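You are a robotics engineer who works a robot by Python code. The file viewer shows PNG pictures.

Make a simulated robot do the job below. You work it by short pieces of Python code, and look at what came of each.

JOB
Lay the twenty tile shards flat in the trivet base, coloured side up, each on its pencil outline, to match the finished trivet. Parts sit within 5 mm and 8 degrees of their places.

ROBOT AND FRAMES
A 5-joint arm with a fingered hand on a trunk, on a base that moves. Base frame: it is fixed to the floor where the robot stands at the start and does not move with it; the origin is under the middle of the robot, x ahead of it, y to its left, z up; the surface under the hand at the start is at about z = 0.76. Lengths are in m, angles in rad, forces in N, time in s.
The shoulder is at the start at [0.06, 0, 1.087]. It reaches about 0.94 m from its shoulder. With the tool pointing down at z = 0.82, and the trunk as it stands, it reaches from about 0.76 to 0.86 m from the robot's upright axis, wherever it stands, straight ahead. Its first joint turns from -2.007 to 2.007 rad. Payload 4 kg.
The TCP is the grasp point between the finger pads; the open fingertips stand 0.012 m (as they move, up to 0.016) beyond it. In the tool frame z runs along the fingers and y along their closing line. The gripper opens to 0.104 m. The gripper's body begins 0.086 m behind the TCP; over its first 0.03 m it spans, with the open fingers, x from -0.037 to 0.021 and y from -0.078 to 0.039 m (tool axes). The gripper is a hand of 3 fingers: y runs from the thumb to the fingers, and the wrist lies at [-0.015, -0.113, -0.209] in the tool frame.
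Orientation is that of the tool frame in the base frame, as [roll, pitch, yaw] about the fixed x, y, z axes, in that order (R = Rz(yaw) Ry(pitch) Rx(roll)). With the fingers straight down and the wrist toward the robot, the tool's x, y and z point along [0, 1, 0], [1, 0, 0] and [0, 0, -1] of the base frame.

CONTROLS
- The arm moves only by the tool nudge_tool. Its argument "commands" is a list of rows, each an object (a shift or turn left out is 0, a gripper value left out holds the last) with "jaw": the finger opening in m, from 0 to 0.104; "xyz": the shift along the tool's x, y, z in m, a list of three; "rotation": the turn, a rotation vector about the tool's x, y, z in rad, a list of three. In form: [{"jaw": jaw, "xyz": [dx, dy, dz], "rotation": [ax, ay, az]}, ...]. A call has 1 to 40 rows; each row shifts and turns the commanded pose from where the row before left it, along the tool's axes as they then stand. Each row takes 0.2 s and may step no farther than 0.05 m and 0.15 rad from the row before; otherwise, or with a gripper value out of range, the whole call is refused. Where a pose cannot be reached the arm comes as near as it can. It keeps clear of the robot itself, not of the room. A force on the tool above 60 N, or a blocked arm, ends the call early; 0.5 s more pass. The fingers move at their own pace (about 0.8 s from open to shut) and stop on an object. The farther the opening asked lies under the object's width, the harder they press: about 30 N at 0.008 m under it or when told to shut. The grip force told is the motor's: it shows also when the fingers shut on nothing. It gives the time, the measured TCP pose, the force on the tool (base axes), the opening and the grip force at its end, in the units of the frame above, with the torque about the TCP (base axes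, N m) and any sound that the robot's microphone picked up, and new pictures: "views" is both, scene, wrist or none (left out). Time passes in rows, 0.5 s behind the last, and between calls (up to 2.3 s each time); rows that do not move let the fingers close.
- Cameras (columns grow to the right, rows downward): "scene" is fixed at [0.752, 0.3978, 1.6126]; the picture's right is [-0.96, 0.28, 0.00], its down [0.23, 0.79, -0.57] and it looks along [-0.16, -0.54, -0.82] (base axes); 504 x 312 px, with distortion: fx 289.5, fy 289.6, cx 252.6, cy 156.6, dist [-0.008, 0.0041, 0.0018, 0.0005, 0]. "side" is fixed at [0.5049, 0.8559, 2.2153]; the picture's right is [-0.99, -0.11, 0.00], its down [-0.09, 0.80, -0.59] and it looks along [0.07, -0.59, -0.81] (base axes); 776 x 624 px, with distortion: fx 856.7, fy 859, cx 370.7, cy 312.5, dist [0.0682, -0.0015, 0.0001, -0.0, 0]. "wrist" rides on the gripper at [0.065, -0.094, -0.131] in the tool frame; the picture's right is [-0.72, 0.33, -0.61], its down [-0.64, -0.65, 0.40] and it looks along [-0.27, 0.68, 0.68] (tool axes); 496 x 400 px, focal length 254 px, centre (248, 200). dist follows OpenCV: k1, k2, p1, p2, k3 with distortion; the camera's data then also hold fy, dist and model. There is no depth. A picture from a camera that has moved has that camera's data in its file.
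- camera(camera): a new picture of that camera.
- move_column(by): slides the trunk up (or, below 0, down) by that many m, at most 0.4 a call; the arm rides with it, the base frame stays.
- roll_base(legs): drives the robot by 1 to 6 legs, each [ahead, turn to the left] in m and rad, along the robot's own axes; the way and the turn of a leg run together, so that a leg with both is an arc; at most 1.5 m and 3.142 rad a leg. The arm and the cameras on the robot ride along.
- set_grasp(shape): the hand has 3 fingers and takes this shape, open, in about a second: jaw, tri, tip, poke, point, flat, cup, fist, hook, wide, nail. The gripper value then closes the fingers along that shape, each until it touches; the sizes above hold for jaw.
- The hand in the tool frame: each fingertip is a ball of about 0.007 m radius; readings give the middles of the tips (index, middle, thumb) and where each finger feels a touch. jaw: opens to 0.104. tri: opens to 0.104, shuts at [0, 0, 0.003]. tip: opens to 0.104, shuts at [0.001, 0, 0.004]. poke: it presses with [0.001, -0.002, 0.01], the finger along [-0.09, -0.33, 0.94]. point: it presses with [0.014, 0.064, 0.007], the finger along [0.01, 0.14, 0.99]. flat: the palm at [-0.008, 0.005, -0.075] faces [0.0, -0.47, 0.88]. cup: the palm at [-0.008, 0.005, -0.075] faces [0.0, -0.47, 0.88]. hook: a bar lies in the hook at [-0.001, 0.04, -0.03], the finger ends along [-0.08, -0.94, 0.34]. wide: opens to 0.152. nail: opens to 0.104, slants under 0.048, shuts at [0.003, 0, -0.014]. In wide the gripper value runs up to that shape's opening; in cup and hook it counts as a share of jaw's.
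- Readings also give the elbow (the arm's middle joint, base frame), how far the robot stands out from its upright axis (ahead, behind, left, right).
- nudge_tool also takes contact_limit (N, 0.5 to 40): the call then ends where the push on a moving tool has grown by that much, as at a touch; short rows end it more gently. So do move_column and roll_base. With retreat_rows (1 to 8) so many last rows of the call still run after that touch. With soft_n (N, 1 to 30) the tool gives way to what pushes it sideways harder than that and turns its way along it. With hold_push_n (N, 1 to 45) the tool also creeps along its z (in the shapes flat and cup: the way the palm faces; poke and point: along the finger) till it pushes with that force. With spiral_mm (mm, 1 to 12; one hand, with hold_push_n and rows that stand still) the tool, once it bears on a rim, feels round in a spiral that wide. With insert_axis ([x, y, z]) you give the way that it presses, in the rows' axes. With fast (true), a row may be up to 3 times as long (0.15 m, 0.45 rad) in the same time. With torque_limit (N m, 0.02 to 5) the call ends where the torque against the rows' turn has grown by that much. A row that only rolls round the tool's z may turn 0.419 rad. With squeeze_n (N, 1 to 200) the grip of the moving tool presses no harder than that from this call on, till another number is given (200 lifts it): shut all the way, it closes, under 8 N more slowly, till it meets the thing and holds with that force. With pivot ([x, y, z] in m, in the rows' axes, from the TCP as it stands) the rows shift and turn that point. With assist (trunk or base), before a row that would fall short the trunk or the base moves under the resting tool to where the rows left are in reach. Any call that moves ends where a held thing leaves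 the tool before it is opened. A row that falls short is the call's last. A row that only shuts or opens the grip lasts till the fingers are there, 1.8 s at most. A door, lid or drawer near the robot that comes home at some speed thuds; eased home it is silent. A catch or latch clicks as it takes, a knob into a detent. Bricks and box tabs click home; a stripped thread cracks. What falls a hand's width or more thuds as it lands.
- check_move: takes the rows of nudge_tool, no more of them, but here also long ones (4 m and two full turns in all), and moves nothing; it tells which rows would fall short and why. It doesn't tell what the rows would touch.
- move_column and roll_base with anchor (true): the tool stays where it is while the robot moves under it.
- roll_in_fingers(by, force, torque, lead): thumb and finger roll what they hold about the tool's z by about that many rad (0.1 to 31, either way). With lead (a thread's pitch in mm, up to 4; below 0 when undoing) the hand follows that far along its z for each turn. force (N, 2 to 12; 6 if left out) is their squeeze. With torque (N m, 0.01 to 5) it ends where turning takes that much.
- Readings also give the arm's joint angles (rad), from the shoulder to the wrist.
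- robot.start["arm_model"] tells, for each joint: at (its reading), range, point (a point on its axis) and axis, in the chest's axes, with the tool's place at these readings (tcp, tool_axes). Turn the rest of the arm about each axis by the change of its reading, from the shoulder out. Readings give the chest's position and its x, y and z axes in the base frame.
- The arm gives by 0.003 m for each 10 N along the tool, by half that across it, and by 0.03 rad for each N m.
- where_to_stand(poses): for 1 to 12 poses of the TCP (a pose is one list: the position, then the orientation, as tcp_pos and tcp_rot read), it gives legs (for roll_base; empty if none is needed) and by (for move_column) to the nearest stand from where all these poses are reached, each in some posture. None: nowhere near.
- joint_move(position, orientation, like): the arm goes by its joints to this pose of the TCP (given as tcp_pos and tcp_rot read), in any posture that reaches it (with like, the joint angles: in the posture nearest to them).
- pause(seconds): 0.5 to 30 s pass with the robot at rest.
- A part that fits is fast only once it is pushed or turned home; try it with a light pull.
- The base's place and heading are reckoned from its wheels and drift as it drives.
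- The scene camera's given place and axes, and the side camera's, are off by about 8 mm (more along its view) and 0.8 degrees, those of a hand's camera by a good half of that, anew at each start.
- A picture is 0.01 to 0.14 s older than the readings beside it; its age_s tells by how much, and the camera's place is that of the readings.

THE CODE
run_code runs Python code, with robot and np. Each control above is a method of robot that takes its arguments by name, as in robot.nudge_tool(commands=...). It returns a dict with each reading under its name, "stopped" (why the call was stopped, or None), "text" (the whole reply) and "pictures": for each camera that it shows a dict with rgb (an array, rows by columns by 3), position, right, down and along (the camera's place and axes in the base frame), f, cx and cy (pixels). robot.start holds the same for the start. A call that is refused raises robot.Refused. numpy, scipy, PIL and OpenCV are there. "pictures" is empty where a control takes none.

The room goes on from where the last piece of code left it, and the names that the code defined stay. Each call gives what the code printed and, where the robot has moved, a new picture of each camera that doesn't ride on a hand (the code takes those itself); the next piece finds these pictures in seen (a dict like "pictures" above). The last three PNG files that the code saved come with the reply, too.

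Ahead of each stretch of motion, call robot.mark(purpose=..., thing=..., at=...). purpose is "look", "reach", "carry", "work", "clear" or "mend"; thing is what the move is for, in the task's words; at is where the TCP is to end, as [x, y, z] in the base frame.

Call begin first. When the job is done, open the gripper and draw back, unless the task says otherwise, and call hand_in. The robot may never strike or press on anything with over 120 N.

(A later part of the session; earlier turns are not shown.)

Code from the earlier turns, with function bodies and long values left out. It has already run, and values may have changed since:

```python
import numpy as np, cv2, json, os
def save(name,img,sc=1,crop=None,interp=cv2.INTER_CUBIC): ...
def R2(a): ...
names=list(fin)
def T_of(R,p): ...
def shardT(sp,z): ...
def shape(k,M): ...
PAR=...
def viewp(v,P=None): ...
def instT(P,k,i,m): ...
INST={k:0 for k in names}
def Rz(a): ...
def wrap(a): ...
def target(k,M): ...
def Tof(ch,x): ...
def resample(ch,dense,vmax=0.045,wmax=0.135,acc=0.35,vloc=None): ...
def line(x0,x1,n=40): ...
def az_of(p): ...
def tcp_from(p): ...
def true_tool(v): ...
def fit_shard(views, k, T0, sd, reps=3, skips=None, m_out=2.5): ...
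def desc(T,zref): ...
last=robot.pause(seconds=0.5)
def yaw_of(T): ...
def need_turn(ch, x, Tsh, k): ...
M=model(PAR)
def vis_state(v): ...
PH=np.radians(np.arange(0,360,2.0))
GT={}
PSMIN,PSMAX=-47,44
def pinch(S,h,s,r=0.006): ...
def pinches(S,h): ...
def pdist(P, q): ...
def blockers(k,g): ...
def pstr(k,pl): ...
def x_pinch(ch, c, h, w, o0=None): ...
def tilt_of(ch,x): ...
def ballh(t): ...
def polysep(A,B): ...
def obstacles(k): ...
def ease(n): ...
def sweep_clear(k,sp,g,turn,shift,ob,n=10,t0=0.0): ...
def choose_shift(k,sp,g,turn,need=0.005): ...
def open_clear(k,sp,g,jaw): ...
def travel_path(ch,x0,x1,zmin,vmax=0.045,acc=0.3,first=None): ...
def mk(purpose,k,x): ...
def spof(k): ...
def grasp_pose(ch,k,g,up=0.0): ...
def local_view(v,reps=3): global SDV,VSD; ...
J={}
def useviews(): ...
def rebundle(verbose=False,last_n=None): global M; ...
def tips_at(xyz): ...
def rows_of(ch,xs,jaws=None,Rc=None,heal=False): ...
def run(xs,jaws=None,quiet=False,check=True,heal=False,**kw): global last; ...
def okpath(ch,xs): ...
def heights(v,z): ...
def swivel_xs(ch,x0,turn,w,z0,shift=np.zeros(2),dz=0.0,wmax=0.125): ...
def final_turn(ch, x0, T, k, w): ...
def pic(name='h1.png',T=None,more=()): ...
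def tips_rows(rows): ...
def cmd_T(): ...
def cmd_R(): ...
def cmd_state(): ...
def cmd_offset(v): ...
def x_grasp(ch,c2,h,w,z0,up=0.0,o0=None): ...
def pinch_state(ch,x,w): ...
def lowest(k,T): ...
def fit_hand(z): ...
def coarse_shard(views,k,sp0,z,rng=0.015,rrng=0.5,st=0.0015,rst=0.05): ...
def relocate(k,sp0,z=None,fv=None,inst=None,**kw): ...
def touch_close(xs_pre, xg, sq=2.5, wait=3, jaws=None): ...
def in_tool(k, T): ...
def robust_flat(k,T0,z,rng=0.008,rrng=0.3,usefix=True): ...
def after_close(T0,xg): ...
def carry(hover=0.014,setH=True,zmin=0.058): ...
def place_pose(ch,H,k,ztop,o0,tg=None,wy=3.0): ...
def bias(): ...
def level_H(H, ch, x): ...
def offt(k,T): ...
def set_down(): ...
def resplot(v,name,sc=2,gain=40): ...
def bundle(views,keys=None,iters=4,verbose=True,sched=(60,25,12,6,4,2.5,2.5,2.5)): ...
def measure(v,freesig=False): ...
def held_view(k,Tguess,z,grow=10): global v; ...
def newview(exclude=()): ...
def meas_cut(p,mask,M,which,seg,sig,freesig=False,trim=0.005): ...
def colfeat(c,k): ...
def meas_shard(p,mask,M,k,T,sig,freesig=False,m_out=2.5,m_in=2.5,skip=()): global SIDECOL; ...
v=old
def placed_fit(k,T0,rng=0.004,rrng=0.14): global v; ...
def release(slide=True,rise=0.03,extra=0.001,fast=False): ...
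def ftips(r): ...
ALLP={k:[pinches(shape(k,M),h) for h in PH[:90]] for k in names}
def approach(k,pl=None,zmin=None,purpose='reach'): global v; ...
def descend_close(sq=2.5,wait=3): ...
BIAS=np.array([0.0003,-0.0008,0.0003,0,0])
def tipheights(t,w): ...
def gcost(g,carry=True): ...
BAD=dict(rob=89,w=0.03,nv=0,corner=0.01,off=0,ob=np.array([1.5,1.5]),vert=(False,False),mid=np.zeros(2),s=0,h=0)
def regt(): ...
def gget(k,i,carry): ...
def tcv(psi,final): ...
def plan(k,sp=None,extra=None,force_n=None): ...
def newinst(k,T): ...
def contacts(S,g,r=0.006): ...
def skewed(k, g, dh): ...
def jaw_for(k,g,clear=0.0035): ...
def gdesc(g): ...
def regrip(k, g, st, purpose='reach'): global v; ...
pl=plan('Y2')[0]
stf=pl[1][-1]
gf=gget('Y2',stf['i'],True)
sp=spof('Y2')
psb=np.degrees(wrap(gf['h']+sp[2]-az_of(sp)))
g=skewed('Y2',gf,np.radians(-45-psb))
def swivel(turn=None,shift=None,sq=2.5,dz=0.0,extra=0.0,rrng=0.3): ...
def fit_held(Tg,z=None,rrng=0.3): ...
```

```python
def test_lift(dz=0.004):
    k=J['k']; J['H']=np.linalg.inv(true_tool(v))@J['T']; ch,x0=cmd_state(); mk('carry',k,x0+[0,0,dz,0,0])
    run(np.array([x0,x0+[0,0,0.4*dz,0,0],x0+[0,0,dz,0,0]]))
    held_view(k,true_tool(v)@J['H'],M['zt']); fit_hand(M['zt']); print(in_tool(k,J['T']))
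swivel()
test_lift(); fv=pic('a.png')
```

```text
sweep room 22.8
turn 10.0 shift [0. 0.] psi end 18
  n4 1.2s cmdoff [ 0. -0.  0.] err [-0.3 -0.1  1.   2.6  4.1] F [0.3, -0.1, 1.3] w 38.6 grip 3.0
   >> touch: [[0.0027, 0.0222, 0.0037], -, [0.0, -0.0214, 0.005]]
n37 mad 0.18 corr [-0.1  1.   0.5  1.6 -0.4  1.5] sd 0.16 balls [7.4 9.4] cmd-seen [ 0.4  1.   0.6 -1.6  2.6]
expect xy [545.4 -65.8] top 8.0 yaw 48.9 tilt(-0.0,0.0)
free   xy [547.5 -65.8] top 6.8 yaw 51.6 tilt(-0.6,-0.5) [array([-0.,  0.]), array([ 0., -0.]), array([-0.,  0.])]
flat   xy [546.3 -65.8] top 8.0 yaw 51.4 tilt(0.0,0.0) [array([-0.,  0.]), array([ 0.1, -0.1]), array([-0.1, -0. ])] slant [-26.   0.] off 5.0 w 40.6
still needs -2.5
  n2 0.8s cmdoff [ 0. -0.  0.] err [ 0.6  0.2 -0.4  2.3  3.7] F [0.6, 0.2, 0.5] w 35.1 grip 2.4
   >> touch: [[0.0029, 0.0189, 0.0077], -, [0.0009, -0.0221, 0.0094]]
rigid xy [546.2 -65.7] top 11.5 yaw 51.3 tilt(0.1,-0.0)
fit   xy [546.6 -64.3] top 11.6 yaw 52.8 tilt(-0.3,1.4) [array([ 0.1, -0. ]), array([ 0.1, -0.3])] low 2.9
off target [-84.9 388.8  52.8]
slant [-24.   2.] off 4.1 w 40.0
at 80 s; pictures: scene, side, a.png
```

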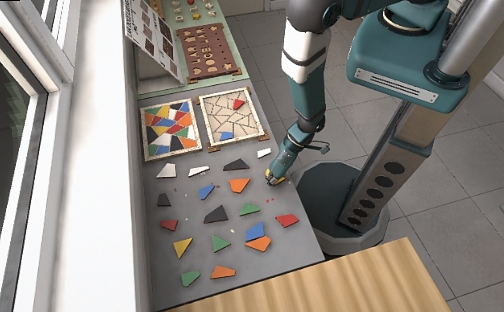

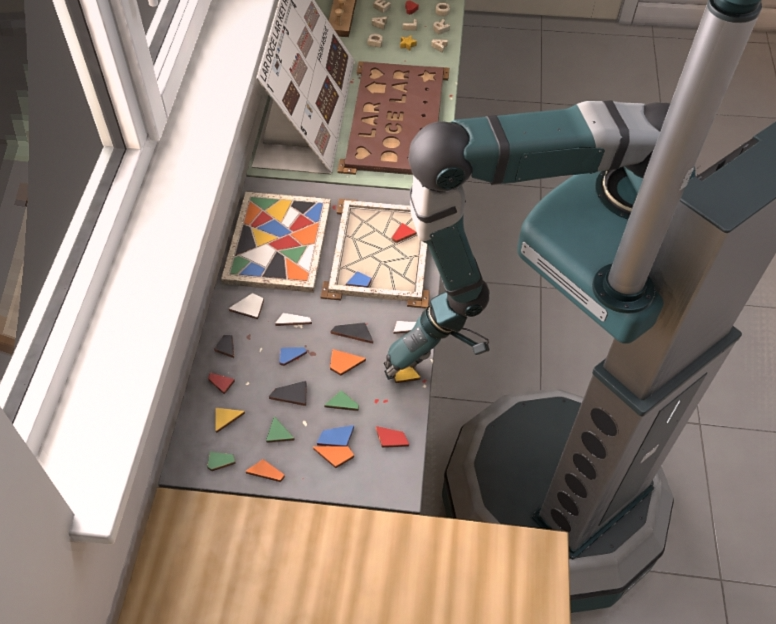

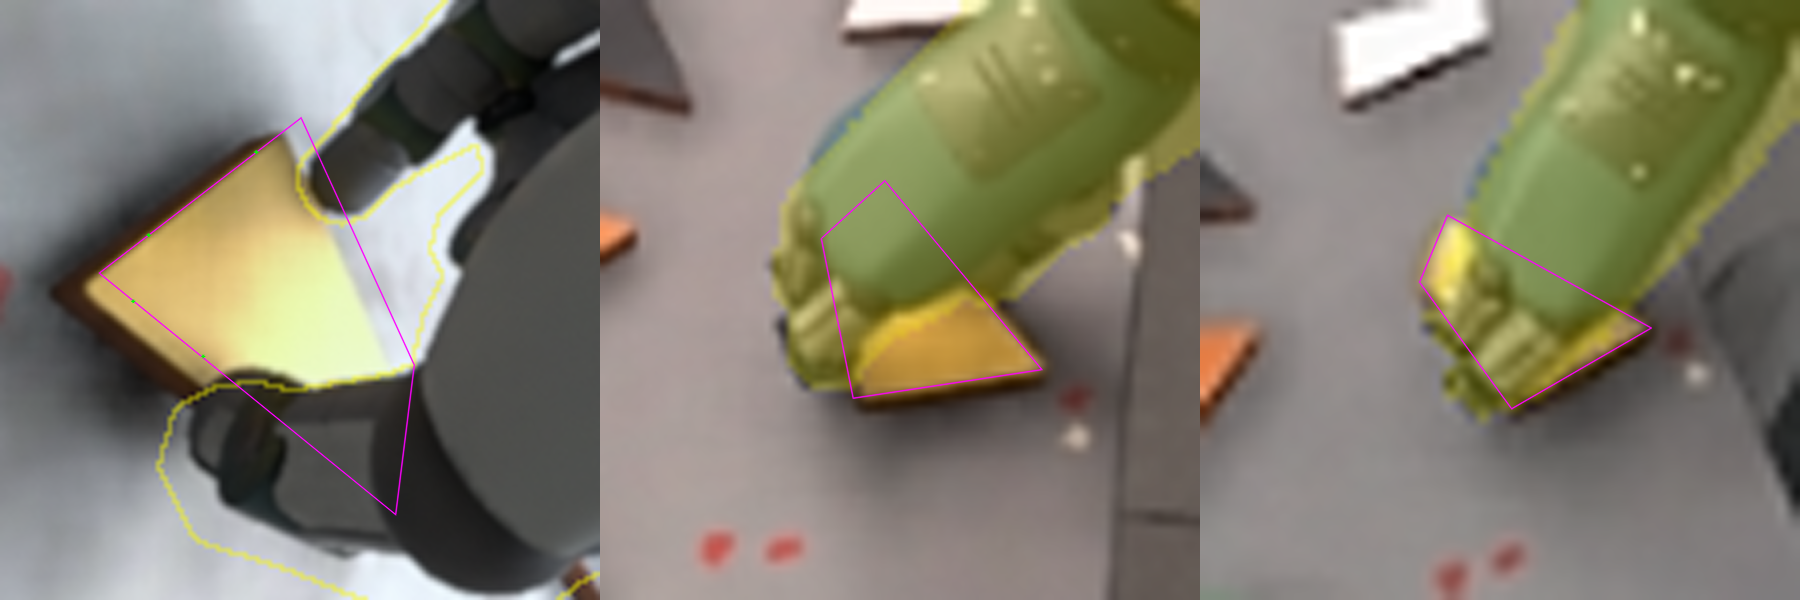

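```python
def regrip_low(k,g,st,purpose='reach',sq=2.5,wait=3):
    jaw=jaw_for(k,g); ch,x0=cmd_state(); b=bias(); xg=grasp_pose(ch,k,g)+np.r_[b[:3],0,0]; z=max(x0[2]-xg[2],0.002)
    print('regrip',gdesc(g),'jaw %.0f'%(jaw*1e3),'psi %.0f'%np.degrees(wrap(g['h']+spof(k)[2]-az_of(spof(k)))))
    x1=xg+[0,0,z,0,0]; n=max(2,int(np.ceil(np.abs(x1-x0)[3:].max()/0.1))); jaw=max(jaw,last['gripper_width']+0.009)
    pre=[x0,x0,x0]+list(line(x0,x1,n+1)[1:]); J.clear(); J.update(k=k,st=st,g=g,jaw=jaw); mk(purpose,k,xg)
    touch_close(pre,xg,sq,wait,[None,jaw]); after_close(instT(PAR,k,INST[k],M),xg)
    J['need']=np.degrees(need_turn(ch,vis_state(v)[1],J['T'],k)); print('needs %.1f'%J['need']); J['st']=dict(st,a=0,b=J['need']) if st['final'] else st
fit_held(J['T']); newinst('Y2',J['T'])
regrip_low('Y2',gf,dict(a=0,b=0,final=True),'mend'); fv=pic('a.png')
```

```text
expect xy [546.6 -64.3] top 11.6 yaw 52.8 tilt(-0.3,1.4)
free   xy [546.1 -65.8] top 7.1 yaw 53.0 tilt(-0.2,0.9) [array([-0.,  0.]), array([ 0., -0.]), array([-0.,  0.])]
flat   xy [545.2 -65.6] top 8.0 yaw 53.1 tilt(0.0,0.0) [array([-0., -0.]), array([ 0.1, -0.2]), array([-0. , -0.3])] slant [-23.   2.] off 4.4 w 40.1
regrip slant [ 12. -14.] w 37 off 0.2 corner 21.0 jaw 42 psi 11
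  n12 4.3s cmdoff [ 0. -0.  0.] err [ 0.3 -0.   1.1 -3.2 -1.6] F [0.3, -0.2, 0.2] w 35.1 grip 2.3
   >> mean force: [0.24, 0.23, 1.04]
   >> touch: [[0.0017, 0.0221, 0.0074], -, [0.0026, -0.0181, 0.0043]]
   >> a touch in row 8; it went on from row 9
n40 mad 0.15 corr [ 0.8  1.3 -0.6  1.4  0.3 -0.1] sd 0.12 cmd-plan [-0.1  0.  -0.8 -0.3 -0. ] cmd-seen [0.6 0.6 0.7 4.1 5.1] balls [6.4 7.9]
was xy [545.2 -65.6] top 8.0 yaw 53.1 tilt(0.0,0.0)
now xy [546.2 -64.1] top 8.0 yaw 52.5 tilt(0.0,0.0) [array([-0.,  0.]), array([ 0.1, -0.1]), array([-0.1, -0.2])] slant [-15.  11.] off -1.3 w 36.8
needs -3.9
at 84 s; pictures: scene, side, a.png
```

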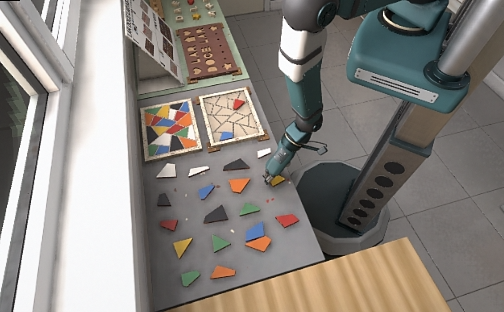

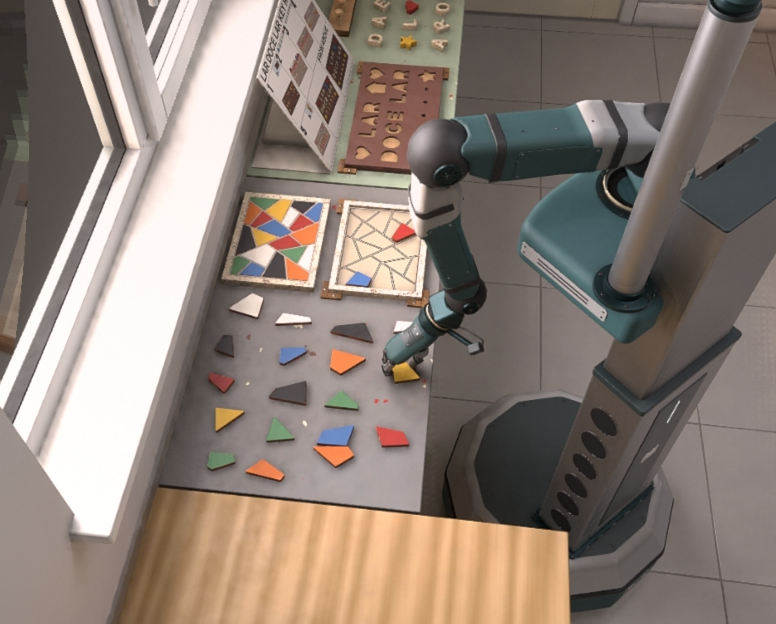

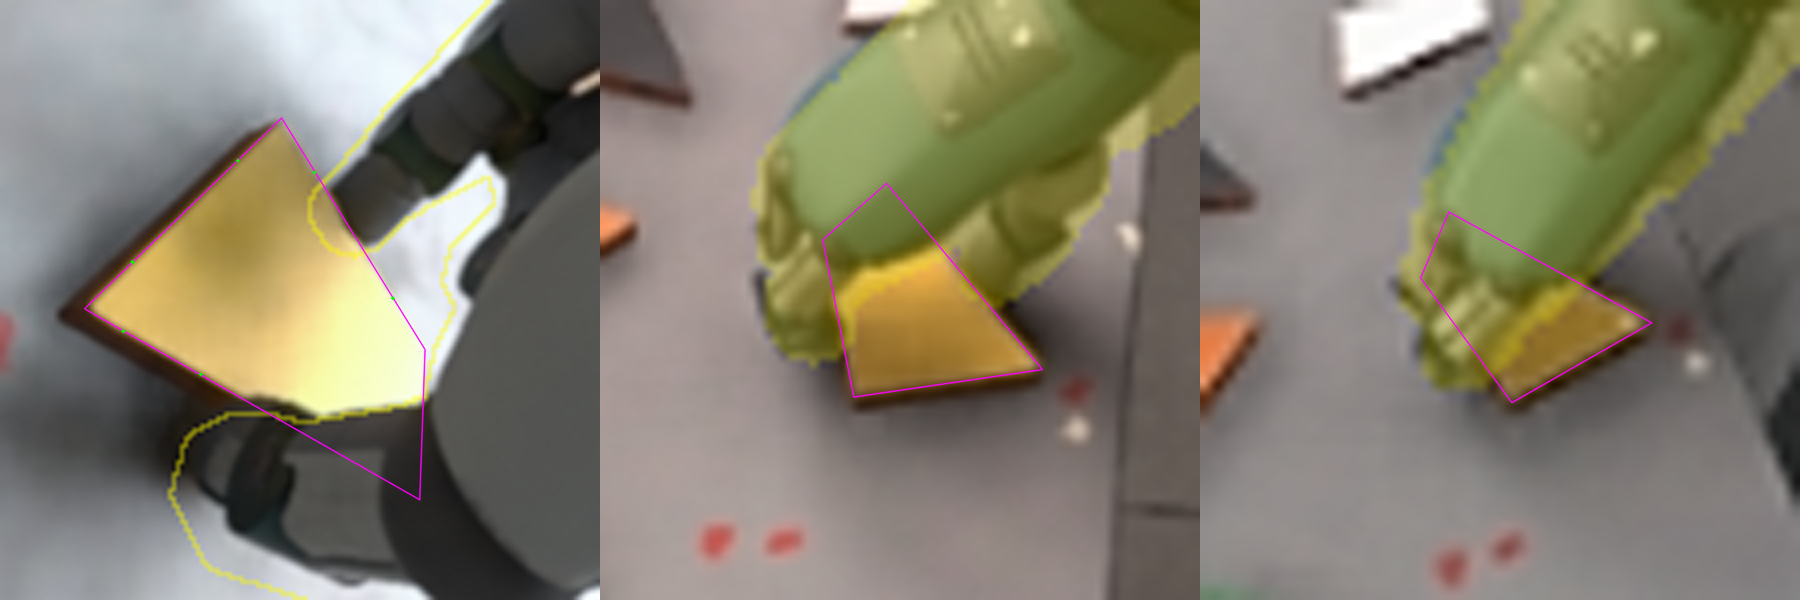

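```python
def tipheights(t,w):
    a=np.interp(w,[0.03,0.038,0.065],[0.0077,0.007,0.0063]); b=np.interp(w,[0.033,0.065],[0.0055,0.0048]); s=abs(np.sin(t))
    return max(0.0064,0.006*np.cos(t)+0.0042*s)+0.0005,max(0.0073,a*np.cos(t)+b*s)+0.0005
def carry(hover=0.014,setH=True,zmin=0.058):
    k=J['k']; ch,x0=cmd_state(); pre=[x0]
    if setH:
        xv=vis_state(v)[1]; J['H']=np.linalg.inv(true_tool(v))@J['T']; dn=need_turn(ch,xv,J['T'],k); w=J['g'].get('wb',J['g']['w'])
        if abs(dn)>np.radians(1.0):
            c0,h0=pinch_state(ch,x0,w); xa=x_grasp(ch,c0[:2],h0,w,M['zt']); d=x_grasp(ch,c0[:2],h0+dn,w,M['zt'])-xa; n=max(2,int(np.ceil(np.abs(d[3:]).max()/0.07)))
            pre=list(line(x0,x0+d,n+1)); cv_,_=pinch_state(ch,xv,w); Ts=T_of(Rz(dn),cv_-Rz(dn)@cv_)@J['T']; J['H']=np.linalg.inv(Tof(ch,xv+d))@Ts
        pre+=[pre[-1]+[0,0,0.0015,0,0],pre[-1]+[0,0,0.0045,0,0]]
    x0=pre[-1]
    xh,Ts=place_pose(ch,J['H'],k,M['zf']+M['th']+hover,x0[3:]); print('plan',desc(Ts,M['zf'])); xh=xh+BIAS
    xs=travel_path(ch,x0,xh,M['zt']+zmin,vmax=0.04,acc=0.12); mk('carry',k,xh-[0,0,hover,0,0])
    r=run(np.r_[pre[:-1],xs] if len(pre)>1 else xs,heal=True); assert r['stopped'] is None,r['stopped']
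    INST.pop(k,None); held_view(k,tcp_from(robot.camera(camera='wrist')['pictures']['wrist'])@J['H'],M['zf'])
    print(v['q'],'cmd-seen',(cmd_offset(v)*1e3).round(1)); fit_hand(M['zf'])
carry(); fv=pic('a.png')
```

```text
plan xy [ 631.5 -453.1] top 22.0 yaw 0.1 tilt(-0.0,-0.1)
  n20 4.3s cmdoff [-0.  0. -0.] err [-0.3  0.7  0.1  0.6  1.6] F [-0.3, -0.7, -0.8] w 34.7 grip 2.2
   >> touch: [[0.0014, 0.0176, 0.0037], -, [0.002, -0.0192, 0.0055]]
n37 mad 0.17 corr [-0.   1.2 -0.3  1.  -0.3 -1.6] sd 0.11 cmd-seen [ 1.  -0.1  1.2 -0.4  4.2]
rigid xy [ 631.3 -453.6] top 21.3 yaw 0.2 tilt(0.1,-0.0)
fit   xy [ 630.8 -453. ] top 20.7 yaw 0.9 tilt(-0.3,0.4) [array([-0.,  0.]), array([ 0.2, -0.2]), array([-0.4,  0.3])] low 12.3
off target [-0.7  0.1  0.8]
at 89 s; pictures: scene, side, a.png
```

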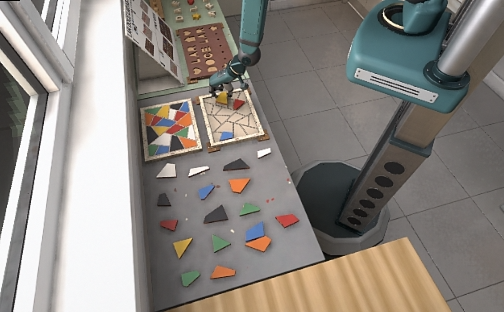

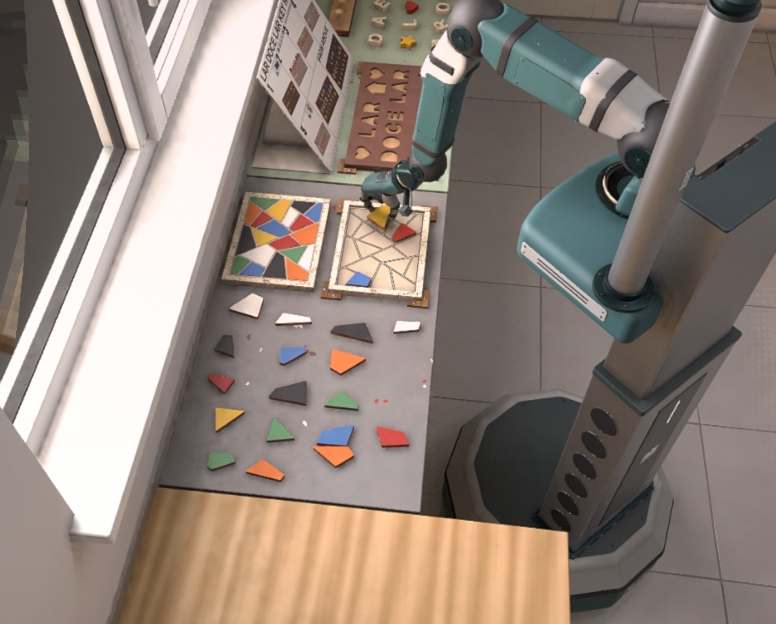

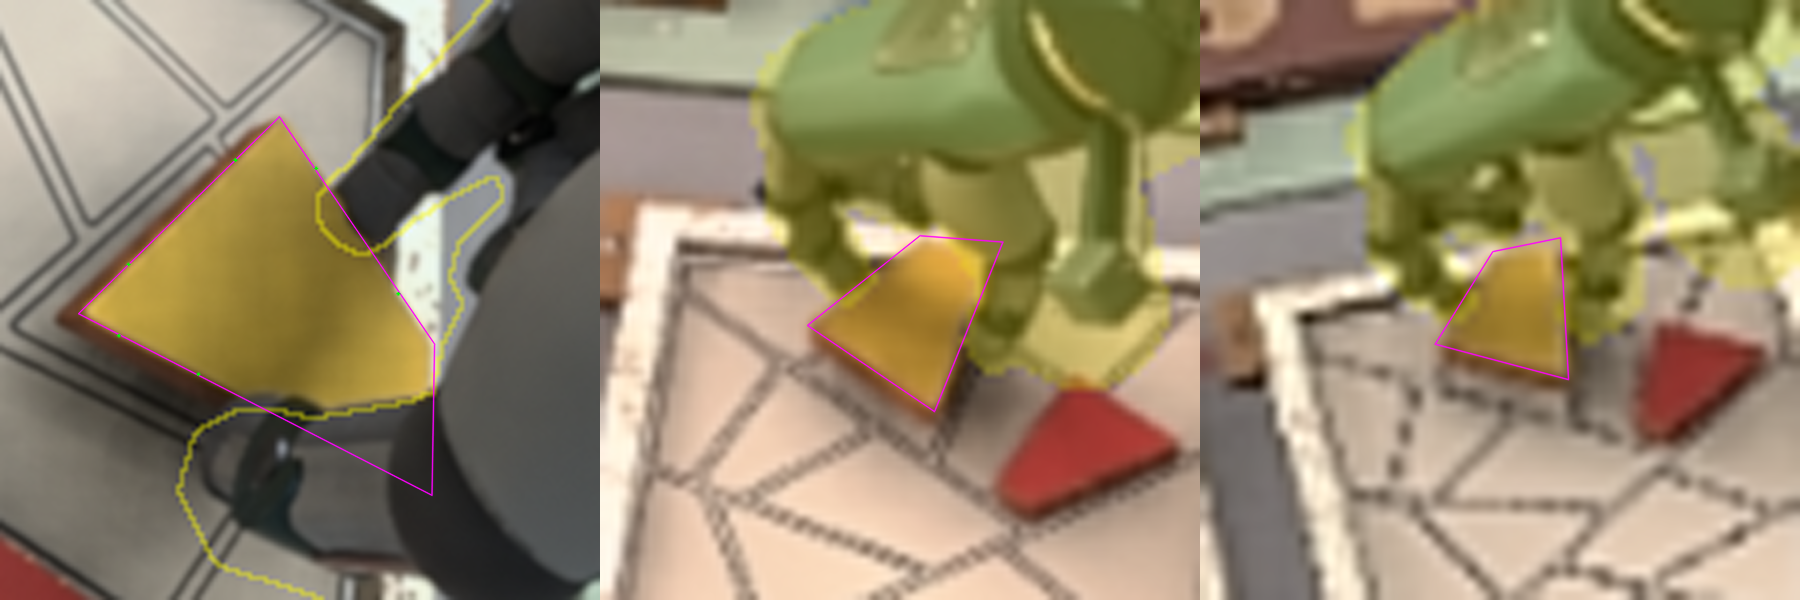

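```python
import inspect, time
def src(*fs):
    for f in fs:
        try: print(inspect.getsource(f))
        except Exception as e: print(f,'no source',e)
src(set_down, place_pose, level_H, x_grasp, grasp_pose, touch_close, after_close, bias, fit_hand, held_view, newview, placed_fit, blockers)
```

```text
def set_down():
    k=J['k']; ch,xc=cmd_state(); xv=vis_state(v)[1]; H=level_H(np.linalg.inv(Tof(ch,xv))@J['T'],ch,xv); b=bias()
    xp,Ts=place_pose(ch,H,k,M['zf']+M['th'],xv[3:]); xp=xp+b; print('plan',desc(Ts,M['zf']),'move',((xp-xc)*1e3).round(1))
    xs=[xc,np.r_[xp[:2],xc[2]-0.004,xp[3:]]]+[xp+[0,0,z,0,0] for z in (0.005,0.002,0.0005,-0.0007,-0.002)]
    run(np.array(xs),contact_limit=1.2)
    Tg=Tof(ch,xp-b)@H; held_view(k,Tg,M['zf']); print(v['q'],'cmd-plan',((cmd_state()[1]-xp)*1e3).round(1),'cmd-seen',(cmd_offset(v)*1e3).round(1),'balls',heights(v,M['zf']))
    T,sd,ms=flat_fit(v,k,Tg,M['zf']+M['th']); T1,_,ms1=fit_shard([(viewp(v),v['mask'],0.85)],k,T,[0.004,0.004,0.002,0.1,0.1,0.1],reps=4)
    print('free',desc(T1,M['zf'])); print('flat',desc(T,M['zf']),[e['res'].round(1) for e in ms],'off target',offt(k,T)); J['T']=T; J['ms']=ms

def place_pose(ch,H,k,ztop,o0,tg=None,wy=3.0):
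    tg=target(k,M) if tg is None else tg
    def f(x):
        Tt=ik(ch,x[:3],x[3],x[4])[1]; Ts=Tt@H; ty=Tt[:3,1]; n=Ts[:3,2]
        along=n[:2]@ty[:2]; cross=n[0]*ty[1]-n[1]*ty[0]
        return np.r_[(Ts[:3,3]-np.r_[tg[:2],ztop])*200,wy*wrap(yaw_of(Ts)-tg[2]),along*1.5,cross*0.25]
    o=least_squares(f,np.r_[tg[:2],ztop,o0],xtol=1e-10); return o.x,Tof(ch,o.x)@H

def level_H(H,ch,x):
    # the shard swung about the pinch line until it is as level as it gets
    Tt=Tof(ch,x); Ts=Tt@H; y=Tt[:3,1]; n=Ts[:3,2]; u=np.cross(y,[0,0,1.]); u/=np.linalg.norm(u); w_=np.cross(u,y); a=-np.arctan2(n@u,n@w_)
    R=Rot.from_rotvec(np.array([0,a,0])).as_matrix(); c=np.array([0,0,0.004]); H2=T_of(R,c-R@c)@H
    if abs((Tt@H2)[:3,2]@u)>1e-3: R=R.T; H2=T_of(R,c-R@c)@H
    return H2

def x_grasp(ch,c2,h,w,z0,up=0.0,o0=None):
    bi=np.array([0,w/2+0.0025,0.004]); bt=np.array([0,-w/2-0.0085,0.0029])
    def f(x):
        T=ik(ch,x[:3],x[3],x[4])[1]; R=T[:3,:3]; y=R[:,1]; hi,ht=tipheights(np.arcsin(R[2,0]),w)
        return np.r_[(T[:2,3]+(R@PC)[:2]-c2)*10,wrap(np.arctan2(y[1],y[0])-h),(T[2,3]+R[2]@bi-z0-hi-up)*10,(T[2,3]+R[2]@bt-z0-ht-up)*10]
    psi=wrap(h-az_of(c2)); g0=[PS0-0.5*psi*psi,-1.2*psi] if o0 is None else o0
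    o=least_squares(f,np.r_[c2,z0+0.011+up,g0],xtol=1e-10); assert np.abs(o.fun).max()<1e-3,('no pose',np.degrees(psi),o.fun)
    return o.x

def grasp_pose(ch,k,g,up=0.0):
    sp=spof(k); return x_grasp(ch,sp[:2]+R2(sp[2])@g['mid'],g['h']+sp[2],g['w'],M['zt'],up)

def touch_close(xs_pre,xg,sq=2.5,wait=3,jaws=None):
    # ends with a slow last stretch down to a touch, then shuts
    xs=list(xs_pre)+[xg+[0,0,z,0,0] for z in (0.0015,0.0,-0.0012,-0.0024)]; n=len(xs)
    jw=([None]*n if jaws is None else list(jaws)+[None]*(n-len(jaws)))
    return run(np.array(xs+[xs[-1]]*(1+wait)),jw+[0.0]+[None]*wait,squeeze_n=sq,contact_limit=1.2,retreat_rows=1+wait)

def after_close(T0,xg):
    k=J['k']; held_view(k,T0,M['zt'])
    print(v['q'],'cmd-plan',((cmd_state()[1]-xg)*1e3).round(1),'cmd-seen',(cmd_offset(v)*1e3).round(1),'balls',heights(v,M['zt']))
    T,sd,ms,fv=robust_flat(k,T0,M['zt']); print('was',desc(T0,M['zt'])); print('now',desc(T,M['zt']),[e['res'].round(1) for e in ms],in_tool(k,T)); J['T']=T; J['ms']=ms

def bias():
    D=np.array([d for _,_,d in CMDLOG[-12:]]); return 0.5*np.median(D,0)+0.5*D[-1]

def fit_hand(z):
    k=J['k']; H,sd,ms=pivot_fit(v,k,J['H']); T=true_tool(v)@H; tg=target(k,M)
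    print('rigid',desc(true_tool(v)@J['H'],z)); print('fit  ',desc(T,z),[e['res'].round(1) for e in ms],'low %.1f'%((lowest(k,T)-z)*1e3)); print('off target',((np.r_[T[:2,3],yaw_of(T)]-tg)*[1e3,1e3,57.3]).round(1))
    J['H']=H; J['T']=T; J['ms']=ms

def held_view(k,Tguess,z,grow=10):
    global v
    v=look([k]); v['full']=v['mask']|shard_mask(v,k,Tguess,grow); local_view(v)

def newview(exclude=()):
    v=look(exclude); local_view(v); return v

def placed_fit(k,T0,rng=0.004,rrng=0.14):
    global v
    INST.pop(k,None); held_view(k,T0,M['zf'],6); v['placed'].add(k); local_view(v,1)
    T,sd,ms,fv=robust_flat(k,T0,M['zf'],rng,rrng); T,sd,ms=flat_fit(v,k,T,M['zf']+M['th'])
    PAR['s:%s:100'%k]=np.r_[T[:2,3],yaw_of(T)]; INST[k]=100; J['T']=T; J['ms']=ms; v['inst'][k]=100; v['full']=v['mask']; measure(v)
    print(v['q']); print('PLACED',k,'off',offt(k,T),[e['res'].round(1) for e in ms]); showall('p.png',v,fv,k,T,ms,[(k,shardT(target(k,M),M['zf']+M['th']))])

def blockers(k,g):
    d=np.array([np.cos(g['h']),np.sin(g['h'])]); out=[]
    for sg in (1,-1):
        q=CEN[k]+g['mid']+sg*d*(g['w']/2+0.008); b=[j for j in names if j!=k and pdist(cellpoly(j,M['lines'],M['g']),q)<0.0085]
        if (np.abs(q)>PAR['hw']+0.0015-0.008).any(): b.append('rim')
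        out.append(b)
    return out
at 89 s; pictures: none, as the robot has not moved
```

```python
set_down(); fv=pic('h1.png',more=[('Y2',shardT(target('Y2',M),M['zf']+M['th']))])
```

```text
plan xy [ 631.5 -453.1] top 8.0 yaw 0.1 tilt(-0.3,-0.6) move [  0.5  -0.4 -13.   10.   14.4]
  n6 1.8s cmdoff [ 0. -1.  0.] err [ 1.3 -0.2  2.1  1.3 -2.8] F [0.2, -0.5, 0.4] w 34.8 grip 2.5
   >> touch: [[0.0023, 0.0193, 0.0043], -, [0.0016, -0.0176, 0.0036]]
   >> stopped in row 6: the force on the tool changed by as much as was asked; the commanded pose now lies on the row's line, as far along as the tool got
n35 mad 0.13 corr [-0.4  0.4 -1.   2.7 -1.1 -2. ] sd 0.10 cmd-plan [-0.1 -0.1  0.6  0.2 -0.2] cmd-seen [ 1.1  0.   1.3 -1.9  9. ] balls [6.6 8.7]
free xy [ 632.2 -454.6] top 6.6 yaw 1.4 tilt(-1.4,0.8)
flat xy [ 631.5 -453.6] top 8.0 yaw 1.1 tilt(-0.0,0.0) [array([-0.1,  0.1]), array([ 0.1, -0.1]), array([0.1, 0.2])] off target [-0.  -0.6  1.1]
at 91 s; pictures: scene, side, h1.png
```

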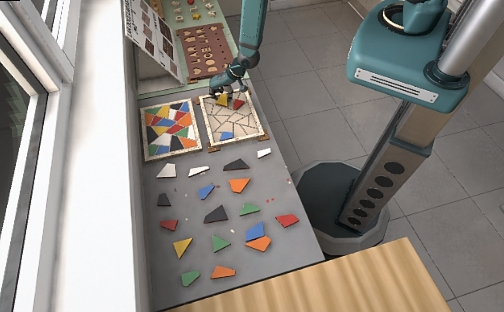

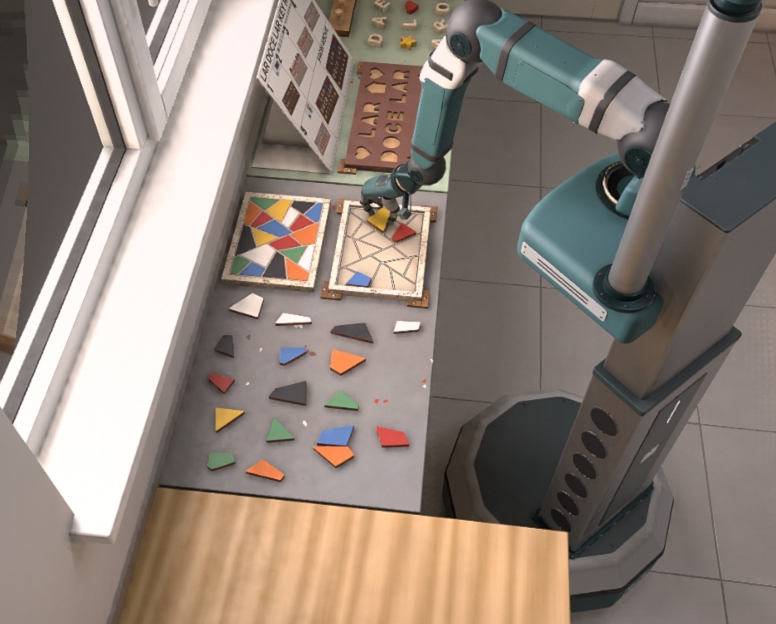

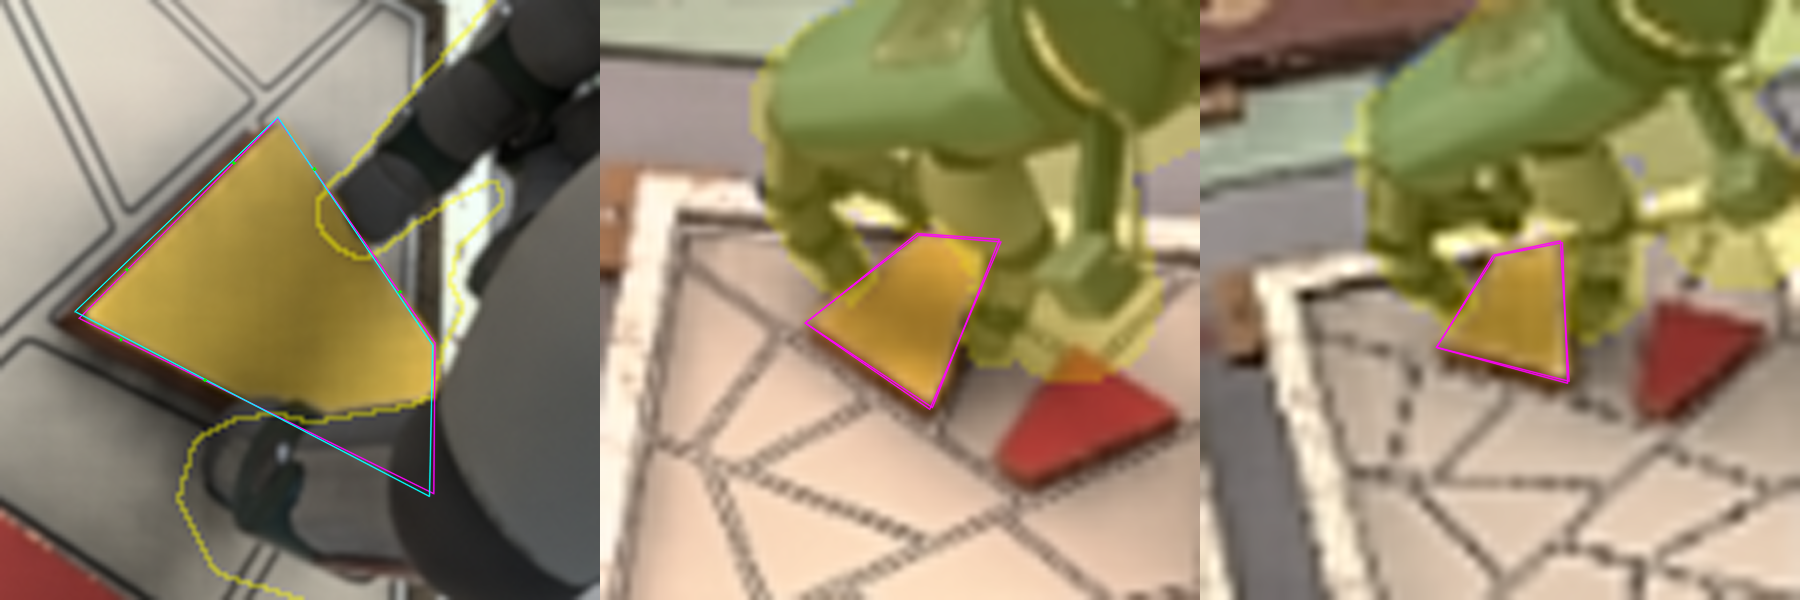

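```python
release(slide=False)
```

```text
n6 1.7s cmdoff [ 0. -1.  0.] err [ 0.3  0.2  0.3 -1.7 -5. ] F [0.0, 0.0, 0.2] w 38.3 grip 0.1
n39 mad 0.16 corr [ 0.2  1.2 -1.1  1.1 -0.7 -1.5] sd 0.14
PLACED Y2 off [ 0.1 -0.2  0.5] [array([0. , 0.1]), array([0. , 0.1]), array([0.3, 0.5]), array([0.1, 0. ])]
at 92 s; pictures: scene, side, p.png
```

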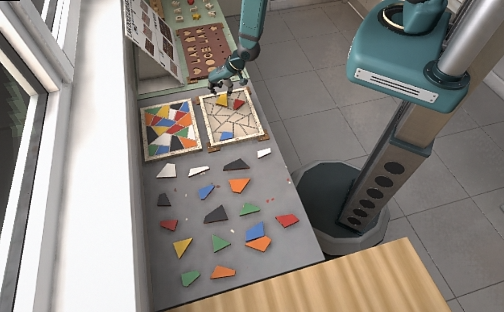

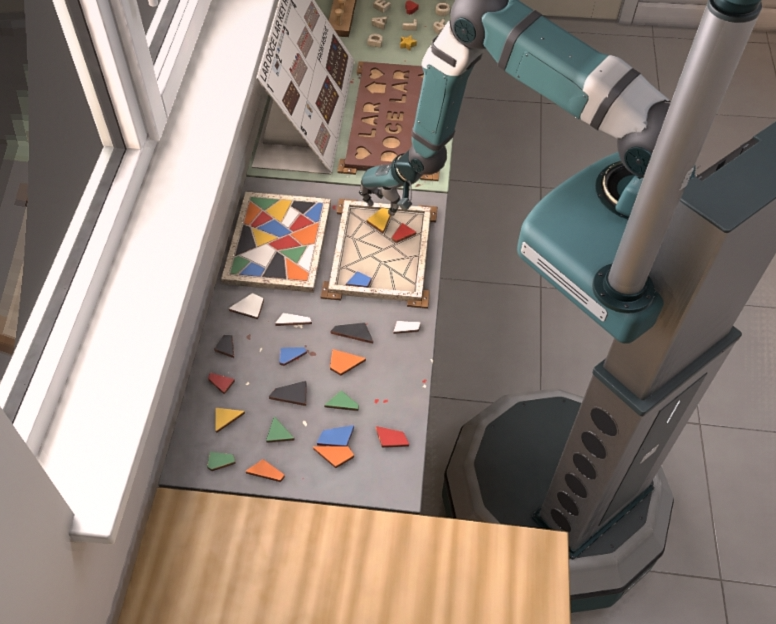

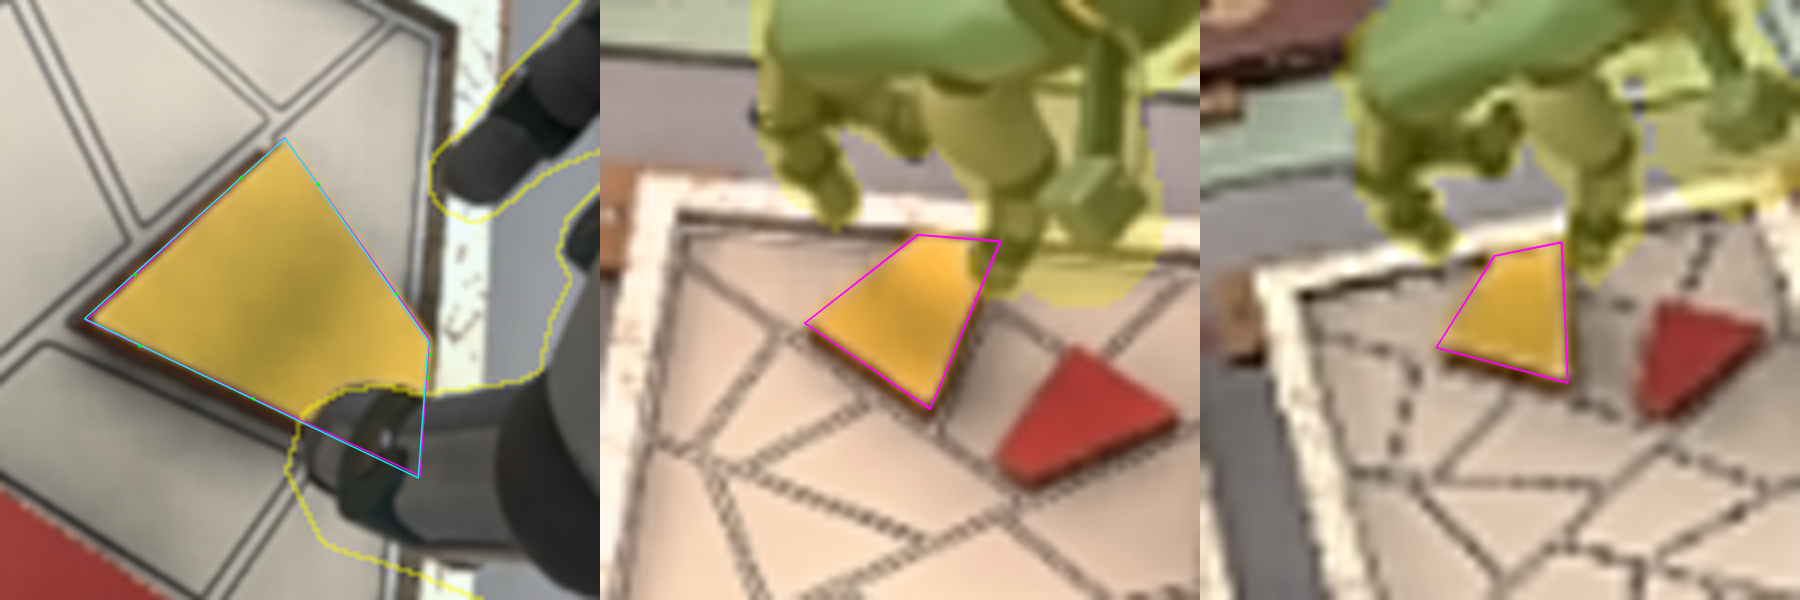

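```python
def mapimg(name='map.png',PL=None):
    S=4000; x0,x1,y0,y1=0.48,0.93,-0.50,0.26
    def px(P): P=np.atleast_2d(P); return np.c_[(y1-P[:,1])*S*0.6,(x1-P[:,0])*S*0.6]
    im=np.full((int((x1-x0)*S*0.6),int((y1-y0)*S*0.6),3),200,np.uint8)
    col=dict(G=(60,160,70),B=(50,90,210),W=(250,250,250),K=(40,40,40),Y=(230,200,40),R=(200,40,40),O=(240,130,30))
    for k in names:
        tg=target(k,M); P=shape(k,M)@R2(tg[2]).T+tg[:2]
        cv2.polylines(im,[px(P).astype(np.int32)],True,(0,0,0),1,cv2.LINE_AA); cv2.putText(im,k,tuple((px(tg[:2])[0]-[12,-5]).astype(int)),0,0.55,(90,0,120),1,cv2.LINE_AA)
        if k in INST:
            sp=spof(k); P=shape(k,M)@R2(sp[2]).T+sp[:2]; cv2.fillPoly(im,[px(P).astype(np.int32)],col[k[0]],cv2.LINE_AA); cv2.putText(im,k,tuple((px(sp[:2])[0]-[12,-5]).astype(int)),0,0.55,(255,0,255),2,cv2.LINE_AA)
        if PL and k in PL:
            st=PL[k][1][-1]; g=gget(k,st['i'],True); h=g['h']+tg[2]; c=tg[:2]+R2(tg[2])@g['mid']; d=np.array([np.cos(h),np.sin(h)])
            for sg in (1,-1): cv2.circle(im,tuple(px(c+sg*d*(g['w']/2+0.006))[0].astype(int)),int(0.006*S*0.6),col[k[0]],2,cv2.LINE_AA)
            cv2.line(im,tuple(px(c+d*g['w']/2)[0].astype(int)),tuple(px(c-d*g['w']/2)[0].astype(int)),col[k[0]],1,cv2.LINE_AA)
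    save(name,im)
loose=[k for k in names if INST.get(k)!=100]
PL={k:plan(k)[0] for k in loose}
for k in loose:
    st=PL[k][1][-1]; g=gget(k,st['i'],True); print(k,spof(k).round(3),pstr(k,PL[k]),blockers(k,g))
mapimg(PL=PL); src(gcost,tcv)
```

```text
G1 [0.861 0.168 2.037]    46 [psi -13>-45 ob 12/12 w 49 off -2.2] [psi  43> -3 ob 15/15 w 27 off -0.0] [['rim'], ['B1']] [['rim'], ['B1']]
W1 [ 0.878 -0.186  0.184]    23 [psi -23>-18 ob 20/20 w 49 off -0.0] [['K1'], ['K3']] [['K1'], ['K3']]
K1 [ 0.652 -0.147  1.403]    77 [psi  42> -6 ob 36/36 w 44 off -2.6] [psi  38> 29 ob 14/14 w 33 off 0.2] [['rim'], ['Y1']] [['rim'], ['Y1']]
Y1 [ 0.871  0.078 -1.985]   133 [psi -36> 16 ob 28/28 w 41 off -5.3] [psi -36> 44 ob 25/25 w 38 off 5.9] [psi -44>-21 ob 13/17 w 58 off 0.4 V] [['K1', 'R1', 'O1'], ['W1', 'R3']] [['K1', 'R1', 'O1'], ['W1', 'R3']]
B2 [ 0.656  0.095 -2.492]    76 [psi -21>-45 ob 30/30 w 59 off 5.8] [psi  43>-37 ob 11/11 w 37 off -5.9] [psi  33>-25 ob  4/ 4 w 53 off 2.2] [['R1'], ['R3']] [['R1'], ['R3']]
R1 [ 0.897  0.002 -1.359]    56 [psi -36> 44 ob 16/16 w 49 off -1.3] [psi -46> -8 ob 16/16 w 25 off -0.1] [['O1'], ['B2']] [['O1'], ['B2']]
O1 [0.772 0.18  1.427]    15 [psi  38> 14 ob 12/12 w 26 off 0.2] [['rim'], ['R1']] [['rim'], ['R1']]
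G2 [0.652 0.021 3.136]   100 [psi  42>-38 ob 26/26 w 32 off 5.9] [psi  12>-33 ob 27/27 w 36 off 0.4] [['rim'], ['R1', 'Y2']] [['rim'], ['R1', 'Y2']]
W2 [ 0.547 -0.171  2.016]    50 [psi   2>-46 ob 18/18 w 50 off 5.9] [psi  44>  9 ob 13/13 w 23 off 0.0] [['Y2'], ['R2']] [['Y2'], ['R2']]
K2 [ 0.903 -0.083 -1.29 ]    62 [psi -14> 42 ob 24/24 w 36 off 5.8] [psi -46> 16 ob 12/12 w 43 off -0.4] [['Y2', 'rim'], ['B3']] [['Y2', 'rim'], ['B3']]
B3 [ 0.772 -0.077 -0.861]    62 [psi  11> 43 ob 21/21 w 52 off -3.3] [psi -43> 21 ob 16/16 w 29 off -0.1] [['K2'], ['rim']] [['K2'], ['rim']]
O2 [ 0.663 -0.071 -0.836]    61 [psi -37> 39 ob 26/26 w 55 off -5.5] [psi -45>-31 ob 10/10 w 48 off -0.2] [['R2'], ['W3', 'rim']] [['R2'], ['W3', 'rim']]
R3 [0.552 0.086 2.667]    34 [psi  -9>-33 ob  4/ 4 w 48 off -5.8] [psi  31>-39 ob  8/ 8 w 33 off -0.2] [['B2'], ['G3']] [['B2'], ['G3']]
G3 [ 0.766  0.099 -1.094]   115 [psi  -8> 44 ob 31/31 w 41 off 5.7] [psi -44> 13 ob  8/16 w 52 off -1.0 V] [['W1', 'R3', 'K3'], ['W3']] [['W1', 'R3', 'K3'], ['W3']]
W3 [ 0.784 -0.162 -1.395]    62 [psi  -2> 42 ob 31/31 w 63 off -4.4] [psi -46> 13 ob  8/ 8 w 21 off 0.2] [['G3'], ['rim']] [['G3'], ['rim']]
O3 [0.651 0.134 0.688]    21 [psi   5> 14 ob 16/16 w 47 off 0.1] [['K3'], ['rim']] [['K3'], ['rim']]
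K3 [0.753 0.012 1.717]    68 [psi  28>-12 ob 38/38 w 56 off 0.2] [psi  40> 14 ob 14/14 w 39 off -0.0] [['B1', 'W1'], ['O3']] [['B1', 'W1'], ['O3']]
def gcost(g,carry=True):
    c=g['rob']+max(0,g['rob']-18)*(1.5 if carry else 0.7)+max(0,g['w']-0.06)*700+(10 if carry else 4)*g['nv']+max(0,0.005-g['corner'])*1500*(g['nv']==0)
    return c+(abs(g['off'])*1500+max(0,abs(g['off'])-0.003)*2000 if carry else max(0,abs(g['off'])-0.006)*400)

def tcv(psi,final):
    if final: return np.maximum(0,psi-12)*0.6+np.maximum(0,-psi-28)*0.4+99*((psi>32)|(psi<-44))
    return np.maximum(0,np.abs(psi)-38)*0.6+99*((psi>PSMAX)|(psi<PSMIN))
at 92 s; pictures: map.png
```

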